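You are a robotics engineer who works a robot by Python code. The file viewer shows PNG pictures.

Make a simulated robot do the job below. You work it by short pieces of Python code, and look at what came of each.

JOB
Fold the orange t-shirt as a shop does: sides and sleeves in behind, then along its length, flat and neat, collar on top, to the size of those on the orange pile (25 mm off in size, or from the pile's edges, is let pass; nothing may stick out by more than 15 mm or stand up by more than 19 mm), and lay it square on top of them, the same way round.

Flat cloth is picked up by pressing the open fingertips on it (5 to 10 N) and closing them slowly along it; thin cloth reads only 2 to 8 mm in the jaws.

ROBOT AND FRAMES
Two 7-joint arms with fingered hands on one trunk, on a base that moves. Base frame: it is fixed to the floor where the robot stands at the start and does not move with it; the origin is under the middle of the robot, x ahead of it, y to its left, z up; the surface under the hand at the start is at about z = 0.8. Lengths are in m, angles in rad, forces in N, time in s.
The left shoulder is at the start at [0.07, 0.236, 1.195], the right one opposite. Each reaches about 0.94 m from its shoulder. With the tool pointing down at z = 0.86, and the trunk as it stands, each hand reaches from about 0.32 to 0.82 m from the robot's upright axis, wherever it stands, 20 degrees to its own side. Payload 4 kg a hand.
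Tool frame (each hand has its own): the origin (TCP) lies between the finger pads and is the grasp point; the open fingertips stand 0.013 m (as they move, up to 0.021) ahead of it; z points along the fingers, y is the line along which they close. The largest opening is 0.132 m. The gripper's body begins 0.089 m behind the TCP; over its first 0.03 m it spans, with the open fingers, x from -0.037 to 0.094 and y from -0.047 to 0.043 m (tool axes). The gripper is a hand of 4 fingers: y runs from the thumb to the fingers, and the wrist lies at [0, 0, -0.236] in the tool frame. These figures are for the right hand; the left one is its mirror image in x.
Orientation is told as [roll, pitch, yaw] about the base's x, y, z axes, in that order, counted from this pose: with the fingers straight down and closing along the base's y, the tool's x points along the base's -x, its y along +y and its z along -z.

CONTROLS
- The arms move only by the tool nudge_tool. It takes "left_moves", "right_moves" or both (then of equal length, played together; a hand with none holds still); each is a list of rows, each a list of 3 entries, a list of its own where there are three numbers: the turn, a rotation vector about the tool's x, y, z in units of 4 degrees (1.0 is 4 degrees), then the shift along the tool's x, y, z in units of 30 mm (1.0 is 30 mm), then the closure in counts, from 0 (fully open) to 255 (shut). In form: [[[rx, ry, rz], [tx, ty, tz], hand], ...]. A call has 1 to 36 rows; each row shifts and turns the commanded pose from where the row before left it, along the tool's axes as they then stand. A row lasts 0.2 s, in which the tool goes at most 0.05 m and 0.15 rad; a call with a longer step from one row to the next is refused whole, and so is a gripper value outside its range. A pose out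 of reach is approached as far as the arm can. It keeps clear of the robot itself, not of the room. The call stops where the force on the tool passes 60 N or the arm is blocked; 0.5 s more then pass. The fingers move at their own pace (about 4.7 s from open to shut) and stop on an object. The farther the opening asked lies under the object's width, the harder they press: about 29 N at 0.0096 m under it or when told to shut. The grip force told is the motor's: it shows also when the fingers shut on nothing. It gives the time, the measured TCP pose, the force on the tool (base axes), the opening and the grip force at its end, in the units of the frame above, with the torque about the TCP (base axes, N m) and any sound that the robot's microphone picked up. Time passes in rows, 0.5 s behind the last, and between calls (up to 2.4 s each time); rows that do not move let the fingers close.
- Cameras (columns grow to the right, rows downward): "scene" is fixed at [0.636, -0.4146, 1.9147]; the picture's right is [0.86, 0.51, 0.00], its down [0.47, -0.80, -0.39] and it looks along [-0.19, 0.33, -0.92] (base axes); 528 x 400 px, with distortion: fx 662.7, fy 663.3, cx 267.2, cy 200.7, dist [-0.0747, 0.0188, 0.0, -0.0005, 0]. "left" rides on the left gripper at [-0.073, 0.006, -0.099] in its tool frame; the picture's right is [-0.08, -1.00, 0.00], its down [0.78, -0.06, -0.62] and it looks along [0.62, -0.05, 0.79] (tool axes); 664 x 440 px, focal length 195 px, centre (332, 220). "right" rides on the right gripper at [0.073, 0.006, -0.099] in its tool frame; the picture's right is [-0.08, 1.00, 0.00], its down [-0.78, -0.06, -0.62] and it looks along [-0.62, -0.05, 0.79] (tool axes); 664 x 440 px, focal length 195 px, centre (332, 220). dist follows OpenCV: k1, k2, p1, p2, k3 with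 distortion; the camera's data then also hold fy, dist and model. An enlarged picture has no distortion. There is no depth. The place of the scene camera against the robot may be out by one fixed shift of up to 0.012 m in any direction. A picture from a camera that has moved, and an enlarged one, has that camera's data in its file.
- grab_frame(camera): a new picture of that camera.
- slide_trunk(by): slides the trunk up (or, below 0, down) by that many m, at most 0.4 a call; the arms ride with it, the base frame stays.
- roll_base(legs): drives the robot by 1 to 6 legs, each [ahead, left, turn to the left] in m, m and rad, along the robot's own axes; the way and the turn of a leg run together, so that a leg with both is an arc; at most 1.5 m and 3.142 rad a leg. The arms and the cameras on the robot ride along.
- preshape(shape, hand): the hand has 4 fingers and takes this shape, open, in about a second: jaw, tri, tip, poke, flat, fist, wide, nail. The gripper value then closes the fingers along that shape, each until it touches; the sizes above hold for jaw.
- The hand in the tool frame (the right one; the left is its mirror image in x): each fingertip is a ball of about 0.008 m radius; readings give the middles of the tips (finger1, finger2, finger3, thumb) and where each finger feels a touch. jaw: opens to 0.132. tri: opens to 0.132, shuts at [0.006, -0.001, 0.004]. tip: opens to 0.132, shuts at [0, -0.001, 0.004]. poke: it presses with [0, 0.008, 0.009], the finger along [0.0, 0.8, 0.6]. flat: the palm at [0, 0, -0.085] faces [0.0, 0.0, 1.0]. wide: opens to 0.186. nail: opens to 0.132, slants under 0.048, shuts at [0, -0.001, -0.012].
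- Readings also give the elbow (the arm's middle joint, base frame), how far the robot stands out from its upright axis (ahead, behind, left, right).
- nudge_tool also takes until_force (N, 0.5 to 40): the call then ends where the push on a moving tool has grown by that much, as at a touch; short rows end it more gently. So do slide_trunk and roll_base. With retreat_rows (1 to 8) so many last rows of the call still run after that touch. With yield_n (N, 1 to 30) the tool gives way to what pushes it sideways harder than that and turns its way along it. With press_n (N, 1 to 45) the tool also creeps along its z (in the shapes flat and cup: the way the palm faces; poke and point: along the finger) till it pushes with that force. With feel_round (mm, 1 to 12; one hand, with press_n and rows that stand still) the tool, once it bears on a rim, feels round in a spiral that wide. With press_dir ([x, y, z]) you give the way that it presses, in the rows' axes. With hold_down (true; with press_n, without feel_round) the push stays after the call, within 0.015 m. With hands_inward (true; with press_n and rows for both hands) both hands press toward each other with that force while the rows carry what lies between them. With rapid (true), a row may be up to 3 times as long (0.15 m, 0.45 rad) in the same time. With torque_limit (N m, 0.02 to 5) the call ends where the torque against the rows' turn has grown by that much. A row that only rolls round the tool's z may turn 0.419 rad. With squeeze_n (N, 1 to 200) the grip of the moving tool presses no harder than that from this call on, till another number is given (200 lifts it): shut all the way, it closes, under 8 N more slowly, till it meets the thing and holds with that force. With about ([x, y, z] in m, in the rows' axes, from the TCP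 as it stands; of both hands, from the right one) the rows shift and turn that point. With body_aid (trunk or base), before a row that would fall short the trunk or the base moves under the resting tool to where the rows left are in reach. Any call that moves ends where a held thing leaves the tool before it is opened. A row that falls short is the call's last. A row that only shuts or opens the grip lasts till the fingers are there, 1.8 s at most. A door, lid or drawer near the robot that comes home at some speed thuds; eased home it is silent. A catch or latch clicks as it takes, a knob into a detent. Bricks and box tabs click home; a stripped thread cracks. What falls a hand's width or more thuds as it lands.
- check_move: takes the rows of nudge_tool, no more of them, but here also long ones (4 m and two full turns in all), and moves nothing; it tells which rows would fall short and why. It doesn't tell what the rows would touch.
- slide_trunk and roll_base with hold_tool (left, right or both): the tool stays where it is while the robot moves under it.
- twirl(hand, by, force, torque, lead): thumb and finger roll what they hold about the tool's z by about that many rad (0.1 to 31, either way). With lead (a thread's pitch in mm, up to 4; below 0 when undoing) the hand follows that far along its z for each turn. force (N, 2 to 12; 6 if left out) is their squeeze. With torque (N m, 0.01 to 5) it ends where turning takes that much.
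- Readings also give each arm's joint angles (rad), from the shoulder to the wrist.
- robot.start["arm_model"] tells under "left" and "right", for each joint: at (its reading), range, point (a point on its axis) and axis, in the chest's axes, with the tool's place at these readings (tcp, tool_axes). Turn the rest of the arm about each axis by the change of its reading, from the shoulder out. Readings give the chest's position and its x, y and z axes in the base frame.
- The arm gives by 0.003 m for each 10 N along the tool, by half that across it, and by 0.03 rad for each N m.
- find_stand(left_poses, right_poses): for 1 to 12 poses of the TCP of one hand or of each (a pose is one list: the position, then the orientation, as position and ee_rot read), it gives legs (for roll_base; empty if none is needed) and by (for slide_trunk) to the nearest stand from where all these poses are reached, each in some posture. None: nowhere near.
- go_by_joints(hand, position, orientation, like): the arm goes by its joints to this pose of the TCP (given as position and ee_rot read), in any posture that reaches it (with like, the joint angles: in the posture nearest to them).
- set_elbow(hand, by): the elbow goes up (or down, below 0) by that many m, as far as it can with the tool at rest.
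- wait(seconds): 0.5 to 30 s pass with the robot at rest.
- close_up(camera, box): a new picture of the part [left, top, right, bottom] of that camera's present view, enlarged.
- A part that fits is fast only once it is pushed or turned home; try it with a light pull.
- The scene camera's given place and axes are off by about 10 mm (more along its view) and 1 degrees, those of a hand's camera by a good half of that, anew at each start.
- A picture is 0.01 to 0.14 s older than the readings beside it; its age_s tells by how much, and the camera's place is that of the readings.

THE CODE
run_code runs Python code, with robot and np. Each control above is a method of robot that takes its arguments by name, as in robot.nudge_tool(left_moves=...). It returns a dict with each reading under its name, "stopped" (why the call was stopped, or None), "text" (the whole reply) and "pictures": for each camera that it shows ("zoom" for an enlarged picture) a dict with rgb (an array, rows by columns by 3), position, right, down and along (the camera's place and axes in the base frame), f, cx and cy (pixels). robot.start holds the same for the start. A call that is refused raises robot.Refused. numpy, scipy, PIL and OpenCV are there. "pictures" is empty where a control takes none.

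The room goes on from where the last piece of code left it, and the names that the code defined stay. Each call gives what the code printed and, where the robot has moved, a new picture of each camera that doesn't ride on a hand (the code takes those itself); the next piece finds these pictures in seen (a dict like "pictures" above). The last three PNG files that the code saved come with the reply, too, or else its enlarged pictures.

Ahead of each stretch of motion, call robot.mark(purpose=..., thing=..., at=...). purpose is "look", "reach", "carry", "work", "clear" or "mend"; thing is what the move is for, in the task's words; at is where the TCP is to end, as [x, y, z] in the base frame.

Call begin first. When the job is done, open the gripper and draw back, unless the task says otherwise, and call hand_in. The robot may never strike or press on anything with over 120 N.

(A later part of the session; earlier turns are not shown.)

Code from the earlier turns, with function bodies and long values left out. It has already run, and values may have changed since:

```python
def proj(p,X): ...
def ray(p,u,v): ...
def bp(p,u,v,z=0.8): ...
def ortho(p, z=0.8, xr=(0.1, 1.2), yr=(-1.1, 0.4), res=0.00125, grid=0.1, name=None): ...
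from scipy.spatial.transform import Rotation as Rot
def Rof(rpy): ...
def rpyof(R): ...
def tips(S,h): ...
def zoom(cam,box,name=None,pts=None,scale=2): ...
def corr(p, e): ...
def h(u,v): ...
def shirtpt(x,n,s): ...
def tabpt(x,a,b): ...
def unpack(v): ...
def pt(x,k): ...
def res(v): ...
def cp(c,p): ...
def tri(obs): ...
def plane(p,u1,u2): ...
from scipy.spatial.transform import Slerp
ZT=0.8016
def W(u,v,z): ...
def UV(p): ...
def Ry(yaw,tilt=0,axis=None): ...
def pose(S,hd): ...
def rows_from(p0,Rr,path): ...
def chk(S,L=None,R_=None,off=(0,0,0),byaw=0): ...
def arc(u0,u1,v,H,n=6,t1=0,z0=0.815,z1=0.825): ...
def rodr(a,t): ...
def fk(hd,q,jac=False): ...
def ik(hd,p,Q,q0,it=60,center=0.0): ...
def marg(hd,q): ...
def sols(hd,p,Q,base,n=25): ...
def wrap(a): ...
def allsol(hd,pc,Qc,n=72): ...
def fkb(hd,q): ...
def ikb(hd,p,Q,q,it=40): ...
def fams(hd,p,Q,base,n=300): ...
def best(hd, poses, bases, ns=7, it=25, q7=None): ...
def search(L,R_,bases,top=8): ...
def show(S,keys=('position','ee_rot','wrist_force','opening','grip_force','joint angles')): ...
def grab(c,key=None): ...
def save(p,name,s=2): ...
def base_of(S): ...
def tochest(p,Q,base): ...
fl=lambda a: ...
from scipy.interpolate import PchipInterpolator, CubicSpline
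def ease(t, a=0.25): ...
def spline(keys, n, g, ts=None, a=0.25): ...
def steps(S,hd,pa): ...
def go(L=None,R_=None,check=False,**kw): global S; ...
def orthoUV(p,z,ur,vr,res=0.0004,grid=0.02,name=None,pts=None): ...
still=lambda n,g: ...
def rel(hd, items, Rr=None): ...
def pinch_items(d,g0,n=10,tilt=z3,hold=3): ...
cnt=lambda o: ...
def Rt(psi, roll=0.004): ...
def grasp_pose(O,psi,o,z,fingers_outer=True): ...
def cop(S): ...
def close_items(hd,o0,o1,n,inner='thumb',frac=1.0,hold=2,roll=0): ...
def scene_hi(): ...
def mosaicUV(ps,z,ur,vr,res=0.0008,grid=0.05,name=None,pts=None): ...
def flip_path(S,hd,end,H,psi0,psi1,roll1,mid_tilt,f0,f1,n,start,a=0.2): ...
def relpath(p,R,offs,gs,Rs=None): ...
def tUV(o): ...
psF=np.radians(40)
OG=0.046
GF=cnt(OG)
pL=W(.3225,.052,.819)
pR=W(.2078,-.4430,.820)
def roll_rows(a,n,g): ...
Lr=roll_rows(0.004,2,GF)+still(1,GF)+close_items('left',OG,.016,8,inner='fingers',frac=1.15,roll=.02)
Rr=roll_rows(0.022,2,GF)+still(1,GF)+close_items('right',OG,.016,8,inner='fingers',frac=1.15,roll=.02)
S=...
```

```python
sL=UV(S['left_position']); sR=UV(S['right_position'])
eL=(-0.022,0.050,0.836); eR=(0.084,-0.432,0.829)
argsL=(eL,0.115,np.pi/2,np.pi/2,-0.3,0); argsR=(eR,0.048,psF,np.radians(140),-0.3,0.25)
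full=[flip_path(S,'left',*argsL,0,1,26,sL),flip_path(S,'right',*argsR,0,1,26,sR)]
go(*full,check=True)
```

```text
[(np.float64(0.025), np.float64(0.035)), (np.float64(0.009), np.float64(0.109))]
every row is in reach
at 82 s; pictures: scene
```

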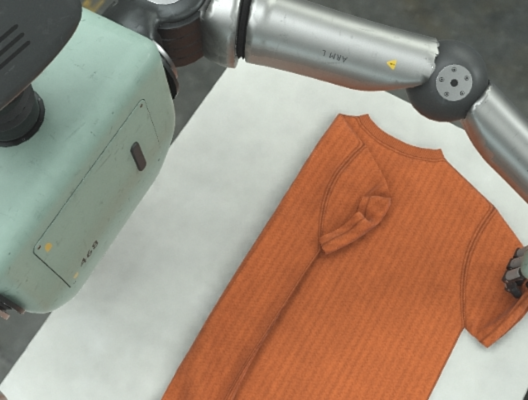

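```python
robot.mark(purpose='work',thing='fold the far side and sleeve of the orange t-shirt',at=fl(W(*eL)))
go(*full)
save(grab('right'),'b.png'); save(grab('left'),'c.png')
_=mosaicUV([grab('scene')]+scene_hi(),ZT+.006,(-.3,.3),(-.56,.32),name='a.png')
```

```text
t 88.0 stopped None base [0.1917, -0.2742, 0.002] chest [0.1942, -0.2753, 1.2665]
  left uv [-0.0213  0.0494  0.8343] {'position': [0.5364, 0.05, 0.8343], 'ee_rot': [-0.297, 0.0, 1.543], 'wrist_force': [-0.3, 0.0, 0.7], 'opening': 0.0, 'grip_force': 10.5, 'joint angles': [1.56, 1.421, -2.164, 2.423, -0.906, -0.661, -0.822]}
  right uv [ 0.0834 -0.4315  0.8268] {'position': [0.6271, -0.4337, 0.8268], 'ee_rot': [-0.298, 0.005, 2.407], 'wrist_force': [0.5, 0.2, 0.2], 'opening': 0.0, 'grip_force': 10.9, 'joint angles': [1.59, 0.843, -2.117, 2.159, -0.815, -0.389, -1.253]}
  extra {"left joints allow a turn about the tool's z of": [2.094, -3.84], "right joints allow a turn about the tool's z of": [4.363, -1.745]}
at 88 s; pictures: scene, b.png, c.png, a.png
```

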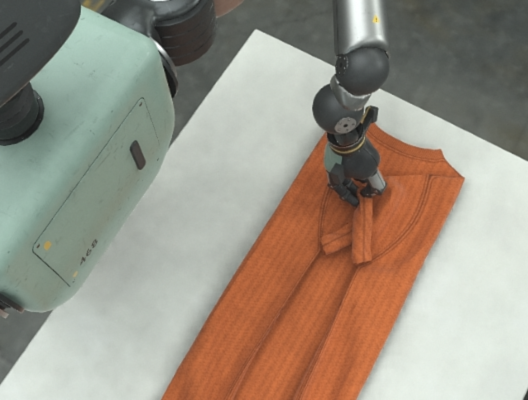

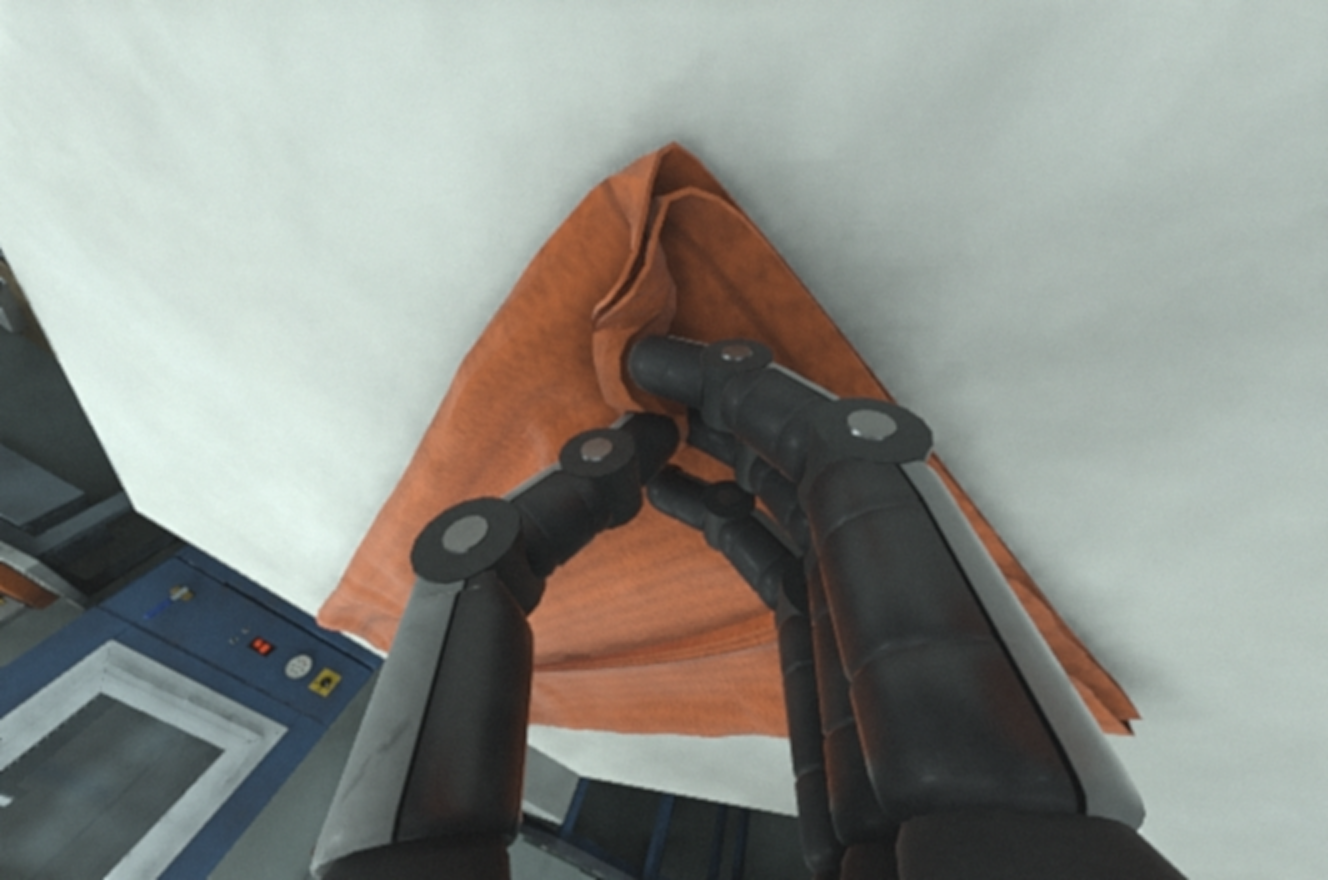

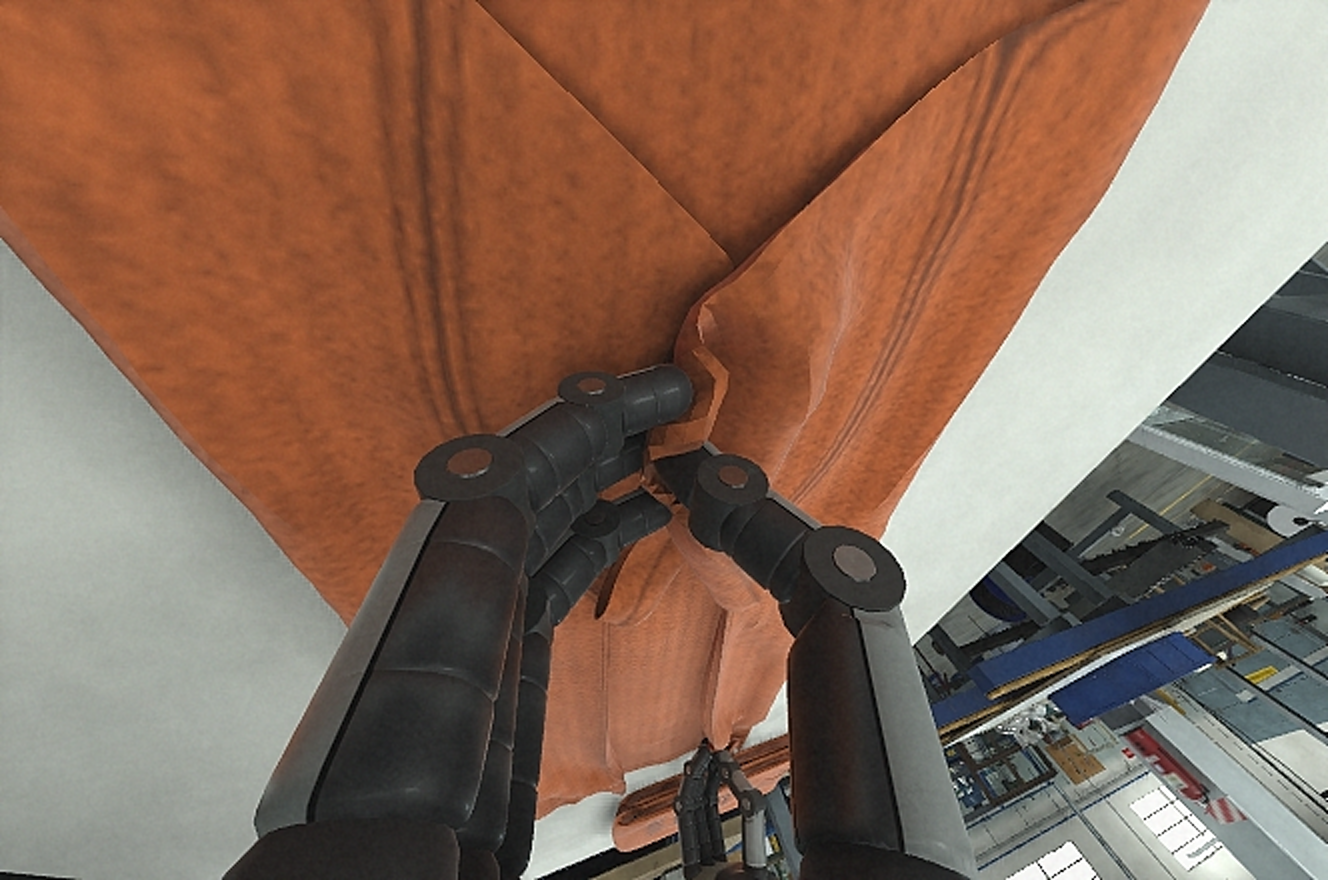

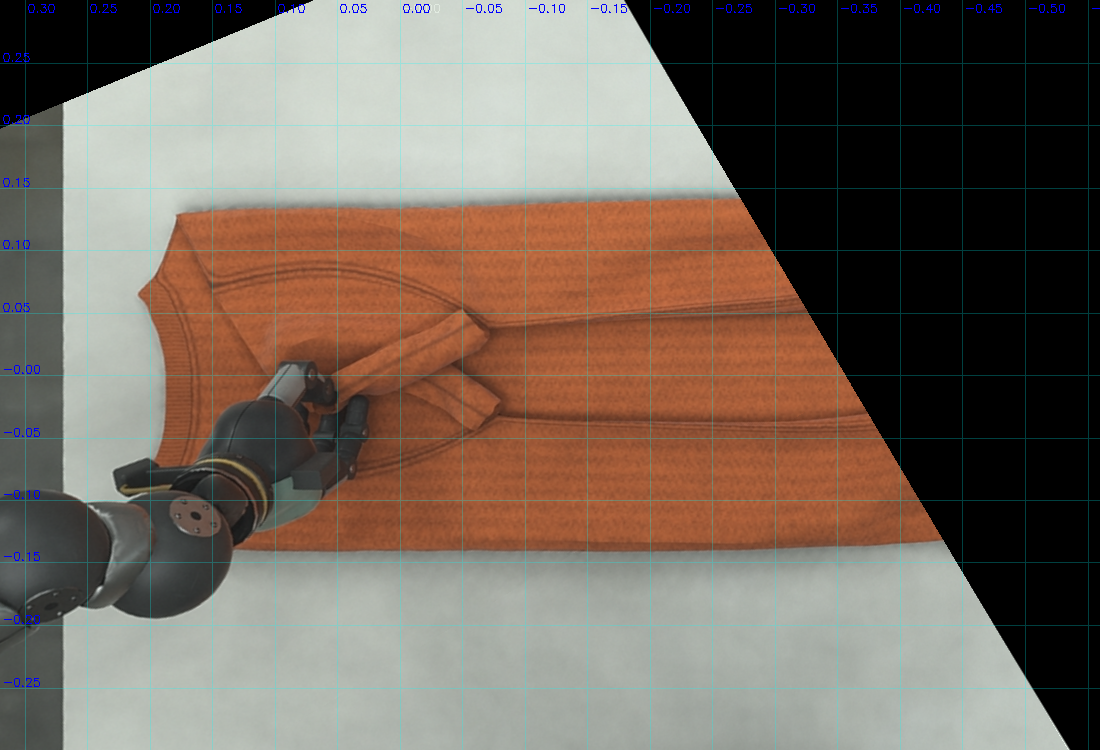

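```python
pr=grab('right')
for u in[(675,143),(590,190),(530,270),(455,385),(380,510),(322,612),(1140,718),(1133,733)]: print(u,UV(bp(pr,*h(*u),z=ZT+.004)),UV(bp(pr,*h(*u),z=ZT+.010)))
cop(S)
zoom('right',[240,60,440,260],'a.png'); zoom('left',[270,130,430,320],'b.png'); zoom('scene',[310,165,410,275],'c.png');
```

```text
(675, 143) [ 0.1355 -0.4764  0.8056] [ 0.1345 -0.4778  0.8116]
(590, 190) [ 0.1444 -0.4534  0.8056] [ 0.1429 -0.4561  0.8116]
(530, 270) [ 0.1454 -0.4216  0.8056] [ 0.1439 -0.4261  0.8116]
(455, 385) [ 0.1442 -0.3515  0.8056] [ 0.1428 -0.3599  0.8116]
(380, 510) [ 0.1379 -0.1857  0.8056] [ 0.1369 -0.2034  0.8116]
(322, 612) [0.1174 0.2651 0.8056] [0.1174 0.2221 0.8116]
(1140, 718) [-0.1499 -0.4886  0.8056] [-0.1349 -0.4893  0.8116]
(1133, 733) [-0.1651 -0.4831  0.8056] [-0.1492 -0.4842  0.8116]
left F tool [ 0.   0.1 -0.8] centre of pressure x,y(+ = fingers) [ 0.012 -0.015] [[-0.0229, 0.0024, 0.0031], [-0.0004, 0.0125, 0.0061], [0.0234, 0.0022, 0.0027], [0.0003, -0.0062, 0.002]] {}
right F tool [ 0.2 -0.5 -0. ] centre of pressure x,y(+ = fingers) [-0.18   0.118] [[0.0224, -0.0002, 0.0022], [0.0004, 0.0119, 0.0069], [-0.0229, 0.0002, 0.0018], [-0.0007, -0.0046, 0.0022]] {}
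at 88 s; pictures: a.png, b.png, c.png
```

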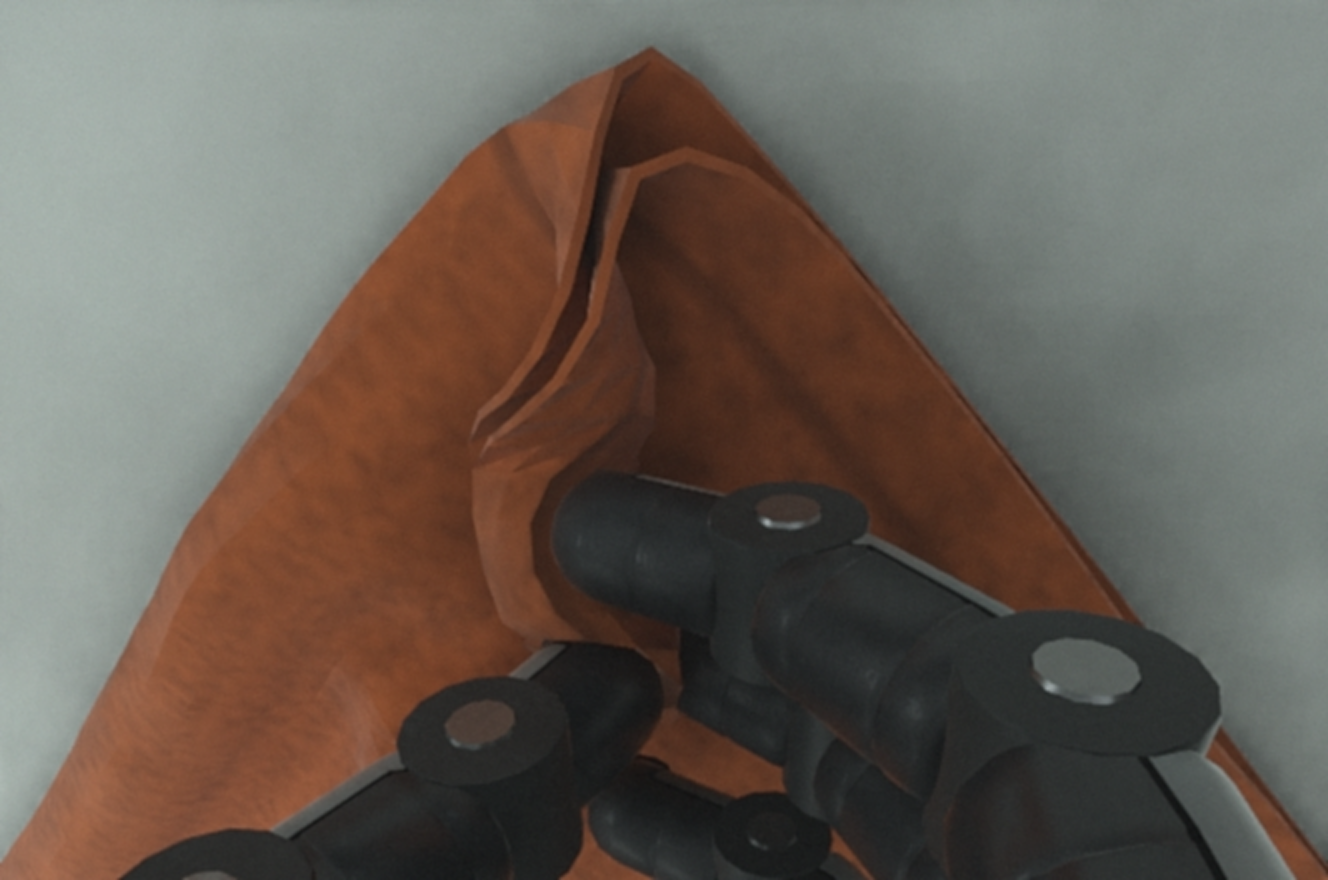

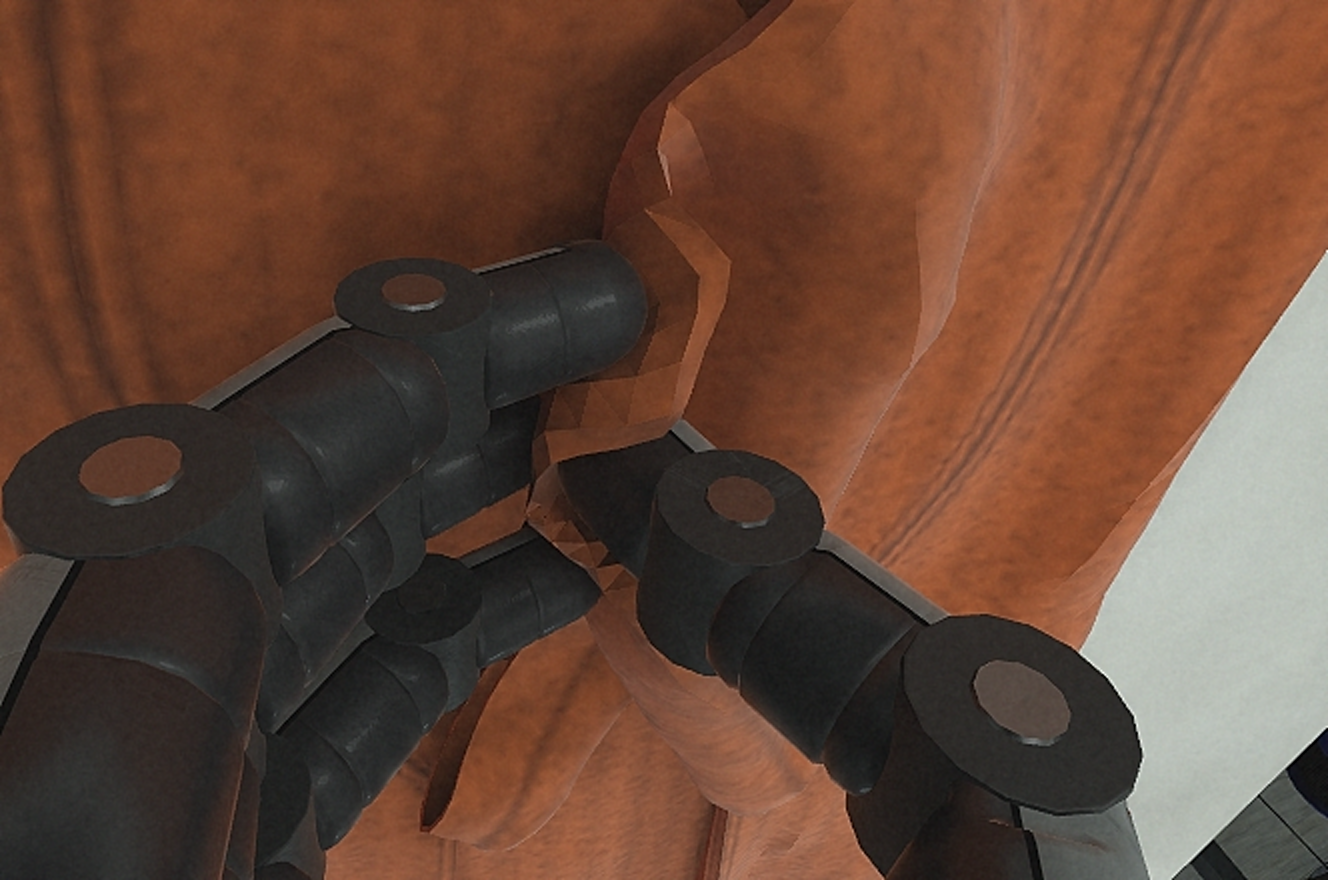

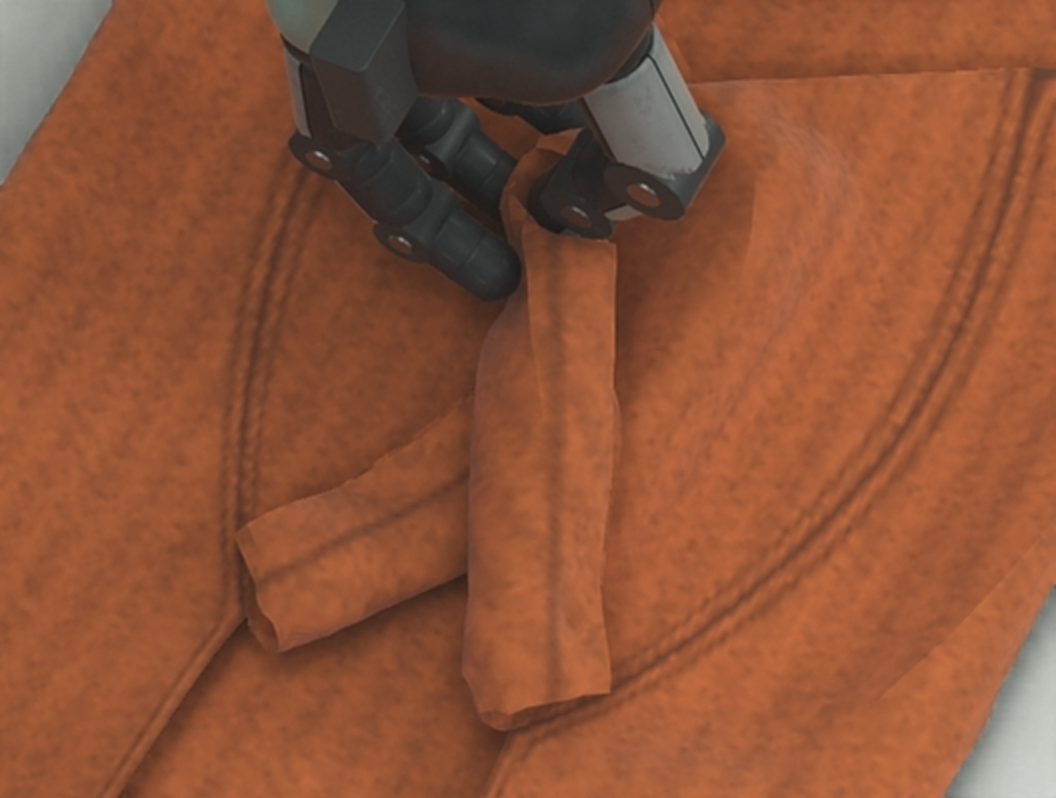

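```python
def timed(keys,ts,n,gfun):
    s=np.arange(1,n+1)/n; f=PchipInterpolator(ts,np.array([k[0] for k in keys])); Rs=Slerp(ts,Rot.from_matrix([k[1] for k in keys]))(s).as_matrix()
    return [(p,R,gfun(t)) for p,R,t in zip(f(s),Rs,s)]
ts=[0,.14,.30,.44,.72,.82,1]; n=23
gf=lambda t:255 if t<.15 else cnt(0.022) if t<.78 else cnt(0.046)
p2=np.pi/2; p3=np.radians(140)
kL=[pose(S,'left'),(W(-.027,.050,.834),Rt(p2,-.28)),(W(-.029,.050,.834),Rt(p2,-.08)),(W(-.040,.050,.8335),Rt(p2,.12)),(W(-.095,.048,.830),Rt(p2,.14)),(W(-.106,.048,.843),Rt(p2,.16)),(W(-.10,.07,.885),Rt(p2,.2))]
kR=[pose(S,'right'),(W(.074,-.437,.827),Rt(p3,-.28)),(W(.072,-.439,.826),Rt(p3,-.08)),(W(.064,-.447,.825),Rt(p3,.12)),(W(.025,-.487,.8235),Rt(p3,.14)),(W(.017,-.494,.838),Rt(p3,.12)),(W(.01,-.49,.885),Rt(np.radians(120),.05))]
La=timed(kL,ts,n,gf); Ra=timed(kR,ts,n,gf)
go(La,Ra,check=True)
robot.mark(purpose='clear',thing='far side and sleeve of the orange t-shirt',at=fl(kL[-1][0]))
go(La,Ra)
pl=grab('left'); pr=grab('right'); save(pr,'b.png'); save(pl,'c.png')
_=mosaicUV([grab('scene')]+scene_hi(),ZT+.006,(-.3,.3),(-.56,.32),name='a.png')
```

```text
[(np.float64(0.015), np.float64(0.062)), (np.float64(0.014), np.float64(0.086))]
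every row is in reach
t 93.1 stopped None base [0.1917, -0.2742, 0.002] chest [0.194, -0.2754, 1.2644]
  left uv [-0.0998  0.0699  0.8854] {'position': [0.4585, 0.0728, 0.8854], 'ee_rot': [0.198, -0.002, 1.544], 'wrist_force': [-0.2, 0.0, -0.2], 'opening': 0.0455, 'grip_force': 0.0, 'joint angles': [1.717, 1.36, -2.028, 2.403, -1.443, -0.045, -0.574]}
  right uv [ 0.0099 -0.4898  0.8854] {'position': [0.552, -0.4899, 0.8854], 'ee_rot': [0.045, 0.003, 2.072], 'wrist_force': [-0.2, 0.3, -0.2], 'opening': 0.0455, 'grip_force': 0.1, 'joint angles': [1.792, 0.798, -2.098, 2.318, -1.222, -0.096, -0.613]}
  extra {"left joints allow a turn about the tool's z of": [2.269, -3.491], "right joints allow a turn about the tool's z of": [3.665, -2.443]}
at 93 s; pictures: scene, b.png, c.png, a.png
```

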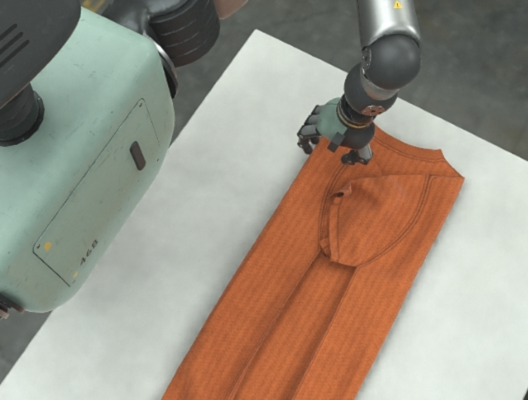

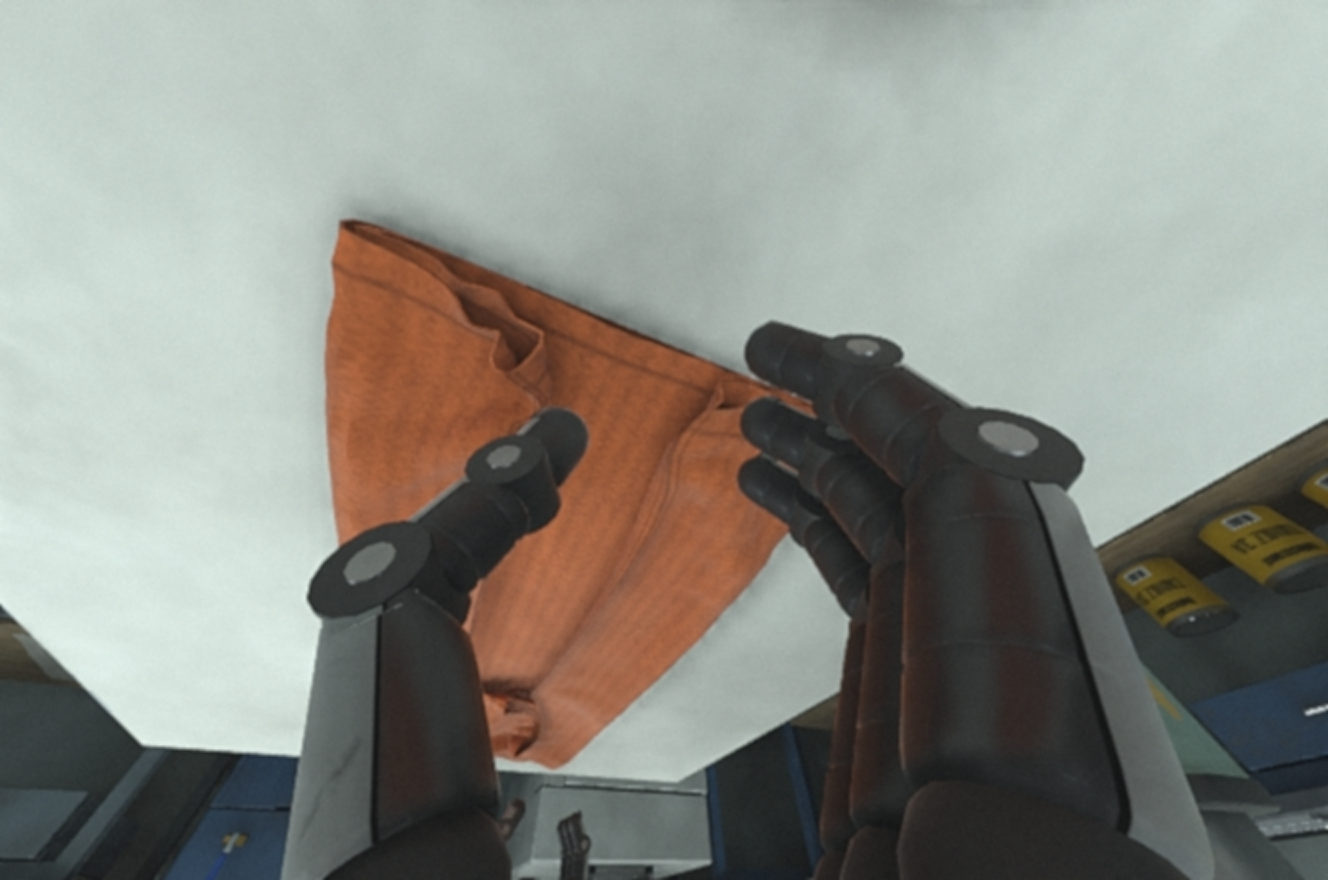

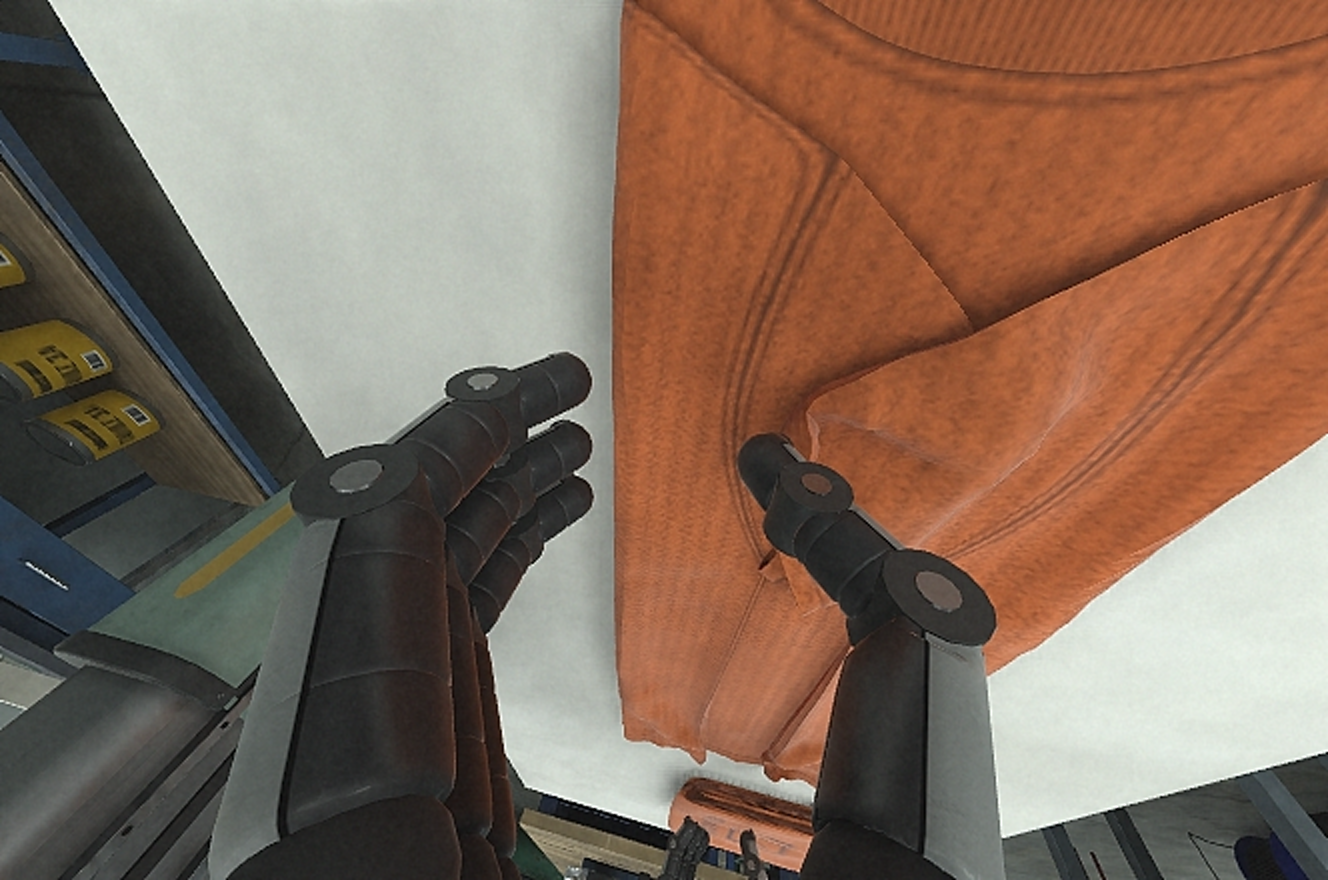

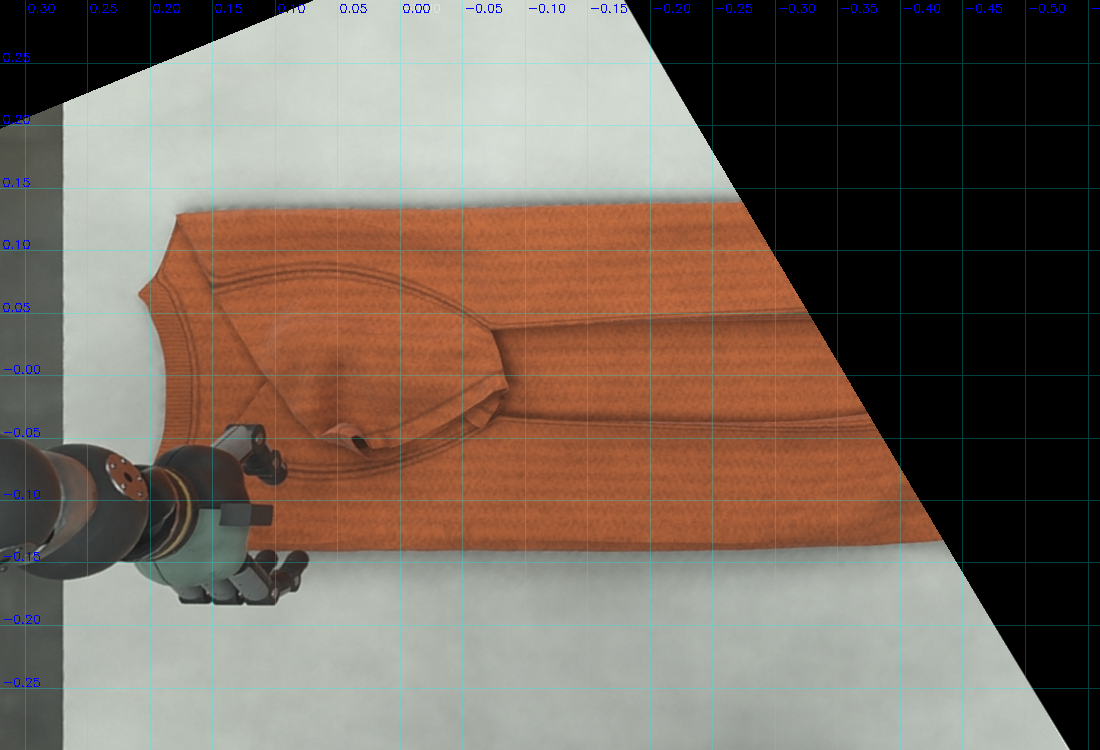

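```python
za=cp('right',zoom('right',[215,320,305,400],'a.png')); zb=cp('left',zoom('left',[300,340,420,420],'b.png')); zc=cp('scene',zoom('scene',[305,165,405,275],'c.png'))
zd=cp('right',zoom('right',[150,90,420,270]))
```

```text
at 93 s; pictures: a.png, b.png, c.png
```

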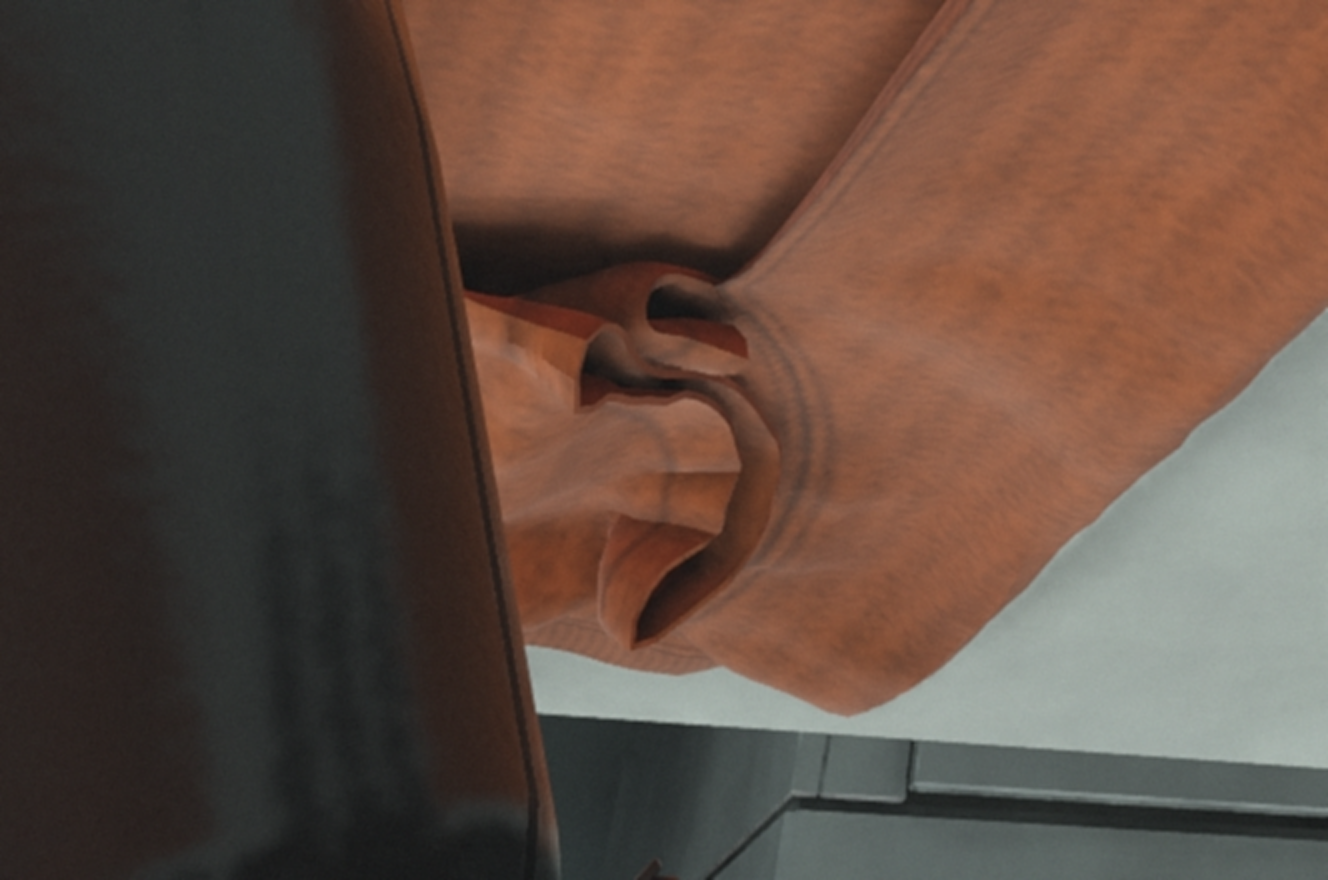

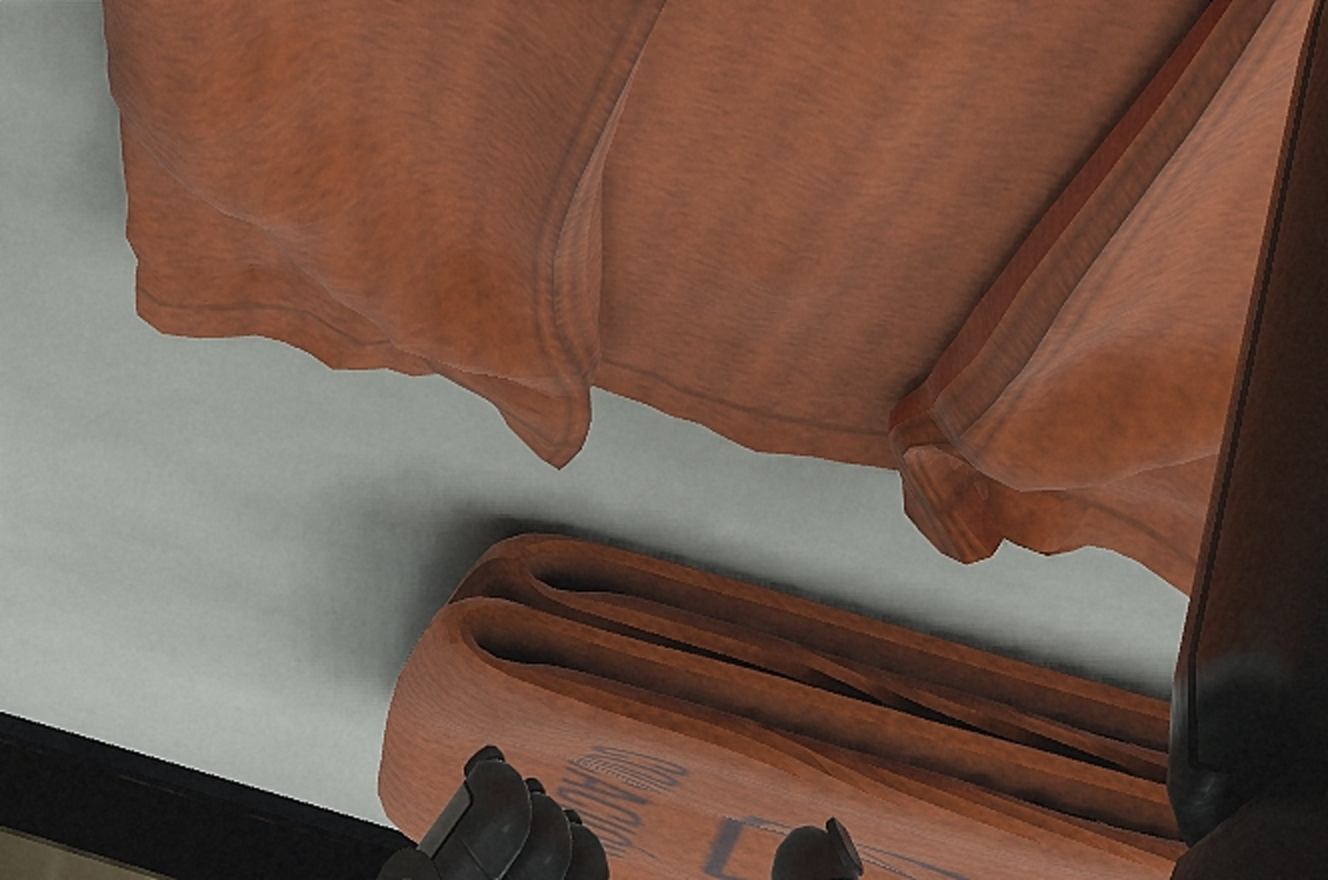

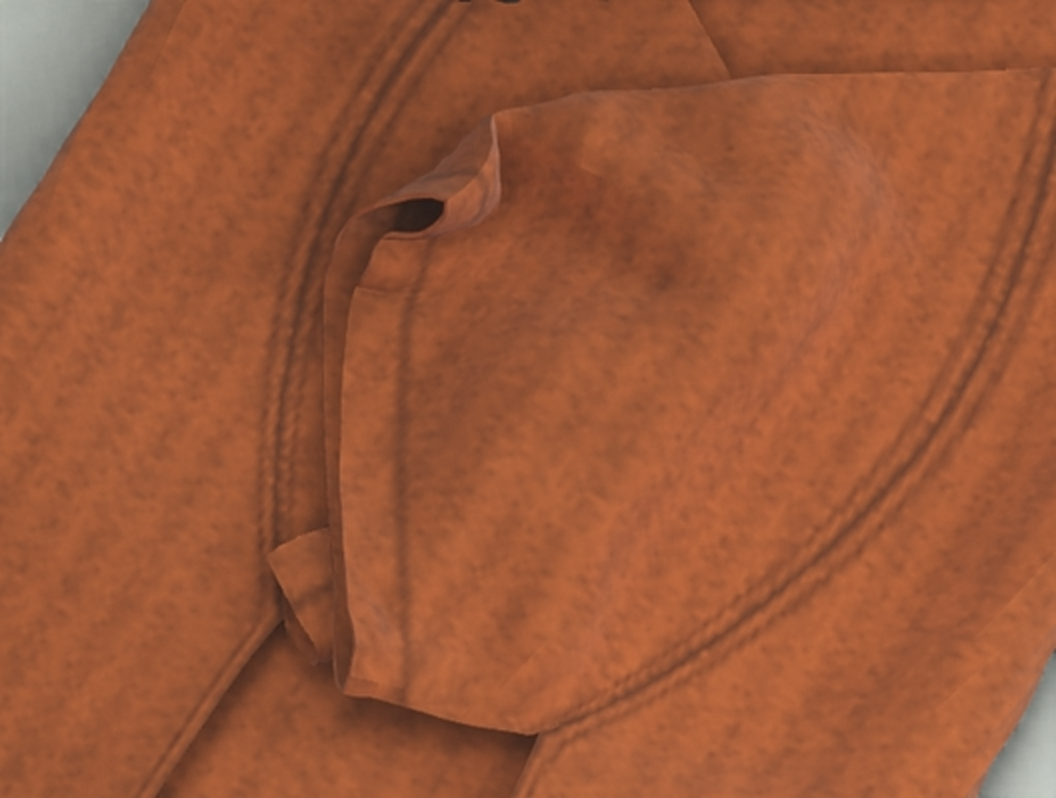

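```python
for n,a,b in[('sleeve tip',(635,647),(445,203)),('cuff low corner',(580,408),(345,692)),('under cuff corner',(747,358),(268,552)),('cuff kink',(742,472),(353,289)),('cuff kink2',(722,532),(385,236))]:
    print(n,tUV([(za,h(*a)),(zc,h(*b))]))
save(zd,'a.png')
print('near hem tip',tUV([(zb,h(559,469)),(pr,h(720,384))]))
for a in[(492,362),(545,330),(500,335)]: print('far hem tip',a,tUV([(zb,h(968,563)),(pr,h(*a))]))
orthoUV(pr,ZT+.008,(-.16,.16),(-.52,-.3),res=0.0004,name='b.png');
```

```text
sleeve tip (array([-0.0465,  0.0194,  0.8534]), [array([-8.3, -0.8]), array([-6.5, -2.5])])
cuff low corner (array([-0.0091, -0.0986,  0.8471]), [array([-11.2,  -1.4]), array([-7.4, -3.3])])
under cuff corner (array([-0.0421, -0.0718,  0.829 ]), [array([-6.6, -0.8]), array([-4.8, -1.8])])
cuff kink (array([-0.058 , -0.0015,  0.828 ]), [array([-7.4, -0.8]), array([-5.9, -2.2])])
cuff kink2 (array([-0.0578,  0.0118,  0.8351]), [array([-9.3, -1. ]), array([-7.5, -2.7])])
near hem tip (array([-0.0242, -0.484 ,  0.8231]), [array([ 1.2, -0.3]), array([0.6, 0.2])])
far hem tip (492, 362) (array([ 0.0671, -0.457 ,  0.8275]), [array([9.2, 5.2]), array([5.2, 0.4])])
far hem tip (545, 330) (array([ 0.0612, -0.4739,  0.8218]), [array([-13.7,  -5.6]), array([-7.7, -1.1])])
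far hem tip (500, 335) (array([ 0.0684, -0.4681,  0.8244]), [array([5.8, 3.1]), array([3.4, 0.4])])
at 93 s; pictures: a.png, b.png
```

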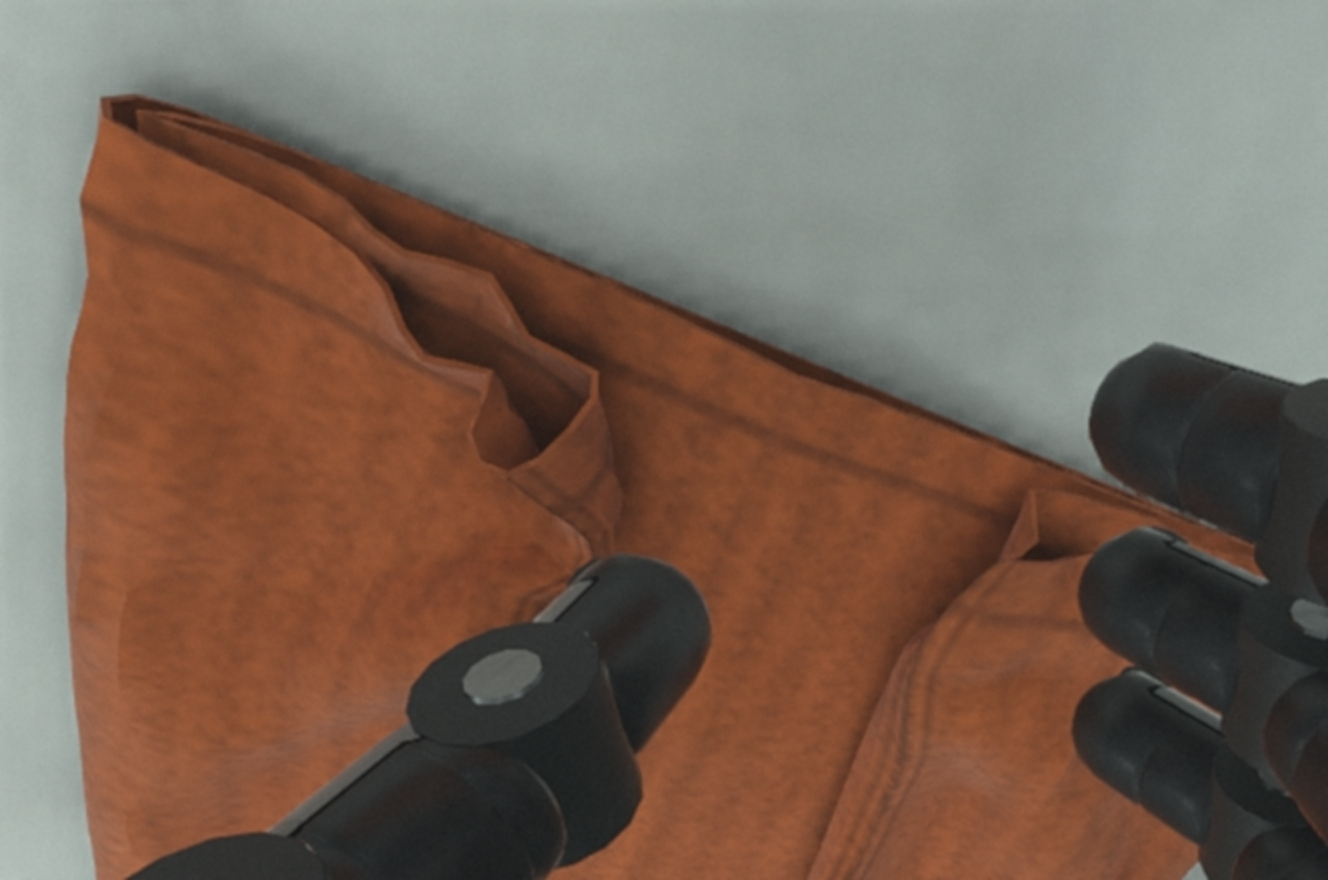

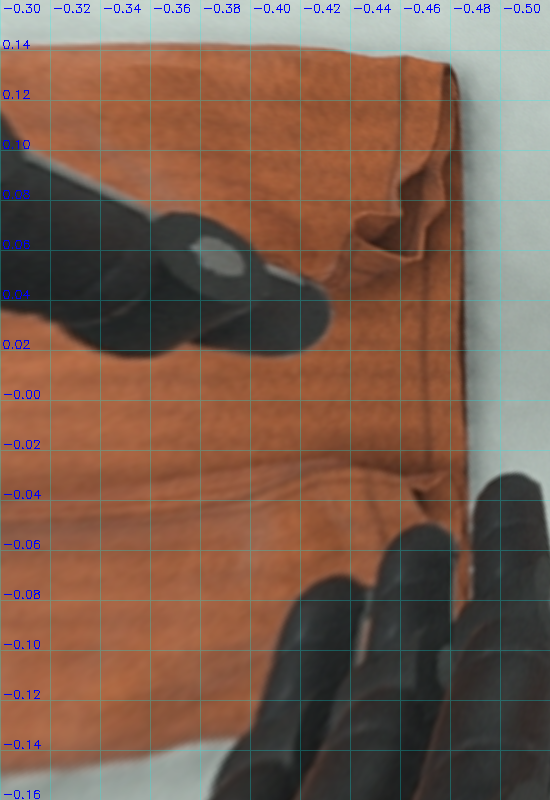

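```python
GP=cnt(0.008)
kL=[pose(S,'left'),(W(-.05,.052,.885),Rt(p2,.12)),(W(-.014,.042,.858),Rt(p2,.06)),(W(-.022,.040,.841),Rt(p2,.05)),(W(-.062,.040,.829),Rt(p2,.05))]
kR=[pose(S,'right'),(W(.055,-.445,.872),Rt(np.radians(132),.03)),(W(.090,-.412,.842),Rt(p3,.01)),(W(.082,-.421,.824),Rt(p3,.01)),(W(.052,-.455,.821),Rt(p3,.01))]
ts=[0,.25,.5,.68,1]; n=16
La=timed(kL,ts,n,lambda t:GP); Ra=timed(kR,ts,n,lambda t:GP)
go(La+[(W(-.062,.04,.815),Rt(p2,.05),GP)],Ra+[Ra[-1]],check=True)
```

```text
[(np.float64(0.015), np.float64(0.02)), (np.float64(0.018), np.float64(0.051))]
every row is in reach
at 93 s; pictures: scene
```

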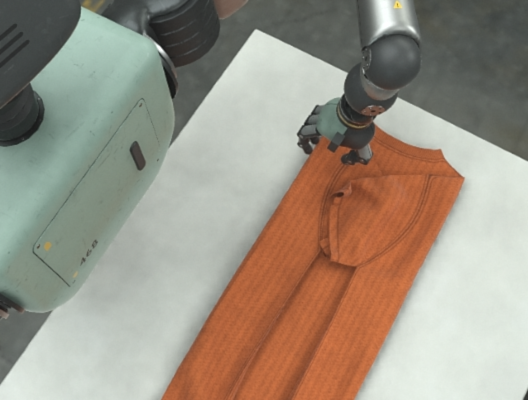

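```python
robot.mark(purpose='work',thing='smooth the sleeve tip and hem corner of the orange t-shirt',at=fl(W(-.062,.04,.818)))
go(La,Ra)
S=robot.nudge_tool(left_moves=still(8,GP),right_moves=still(8,GP),press_n=5); show(S); cop(S)
zoom('left',[200,100,470,300],'a.png'); zoom('right',[200,80,470,280],'b.png'); zoom('scene',[280,140,410,275],'c.png');
```

```text
t 97.4 stopped None base [0.1917, -0.2742, 0.002] chest [0.1949, -0.2751, 1.2678]
  left uv [-0.062   0.0399  0.8294] {'position': [0.4954, 0.0417, 0.8294], 'ee_rot': [0.054, 0.0, 1.536], 'wrist_force': [0.0, 0.1, 0.1], 'opening': 0.0078, 'grip_force': 0.0, 'joint angles': [1.522, 1.236, -2.033, 2.33, -1.227, -0.312, -0.569]}
  right uv [ 0.0526 -0.4554  0.82  ] {'position': [0.5957, -0.4567, 0.82], 'ee_rot': [0.014, -0.005, 2.41], 'wrist_force': [0.0, 0.3, -0.1], 'opening': 0.0081, 'grip_force': 0.0, 'joint angles': [1.642, 0.644, -2.143, 2.075, -1.08, -0.185, -1.042]}
  extra {"left joints allow a turn about the tool's z of": [2.443, -3.491], "right joints allow a turn about the tool's z of": [4.014, -2.094]}
t 99.3 stopped None base [0.1917, -0.2742, 0.002] chest [0.1944, -0.2751, 1.2679]
  left uv [-0.0629  0.04    0.8178] {'position': [0.4945, 0.0418, 0.8178], 'ee_rot': [0.052, 0.0, 1.536], 'wrist_force': [0.3, -0.2, 2.1], 'opening': 0.0078, 'grip_force': 0.1, 'joint angles': [1.491, 1.225, -2.042, 2.306, -1.196, -0.337, -0.59]}
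  right uv [ 0.0523 -0.4554  0.8167] {'position': [0.5954, -0.4567, 0.8167], 'ee_rot': [0.012, -0.003, 2.41], 'wrist_force': [0.0, -0.1, 5.1], 'opening': 0.007, 'grip_force': 0.1, 'joint angles': [1.635, 0.642, -2.145, 2.07, -1.075, -0.194, -1.045]}
  extra {'left_mean force': [0.01, 0.1, 0.38], 'right_mean force': [-0.1, 0.01, 3.65], "left joints allow a turn about the tool's z of": [2.443, -3.491], "right joints allow a turn about the tool's z of": [4.014, -2.094]}
left F tool [ 0.2 -0.2 -2.1] centre of pressure x,y(+ = fingers) [ 0.007 -0.032] [[-0.0228, 0.0119, 0.0048], [0.0003, 0.0128, 0.0044], [0.0233, 0.0122, 0.005], [0.0, -0.0126, 0.0028]] {}
right F tool [ 0.1  0.1 -5.1] centre of pressure x,y(+ = fingers) [-0.01   0.001] [[0.023, 0.0126, 0.0053], [0.0007, 0.0112, 0.0046], [-0.0225, 0.0121, 0.0054], [-0.0002, -0.0129, 0.0041]] {}
at 99 s; pictures: scene, a.png, b.png, c.png
```

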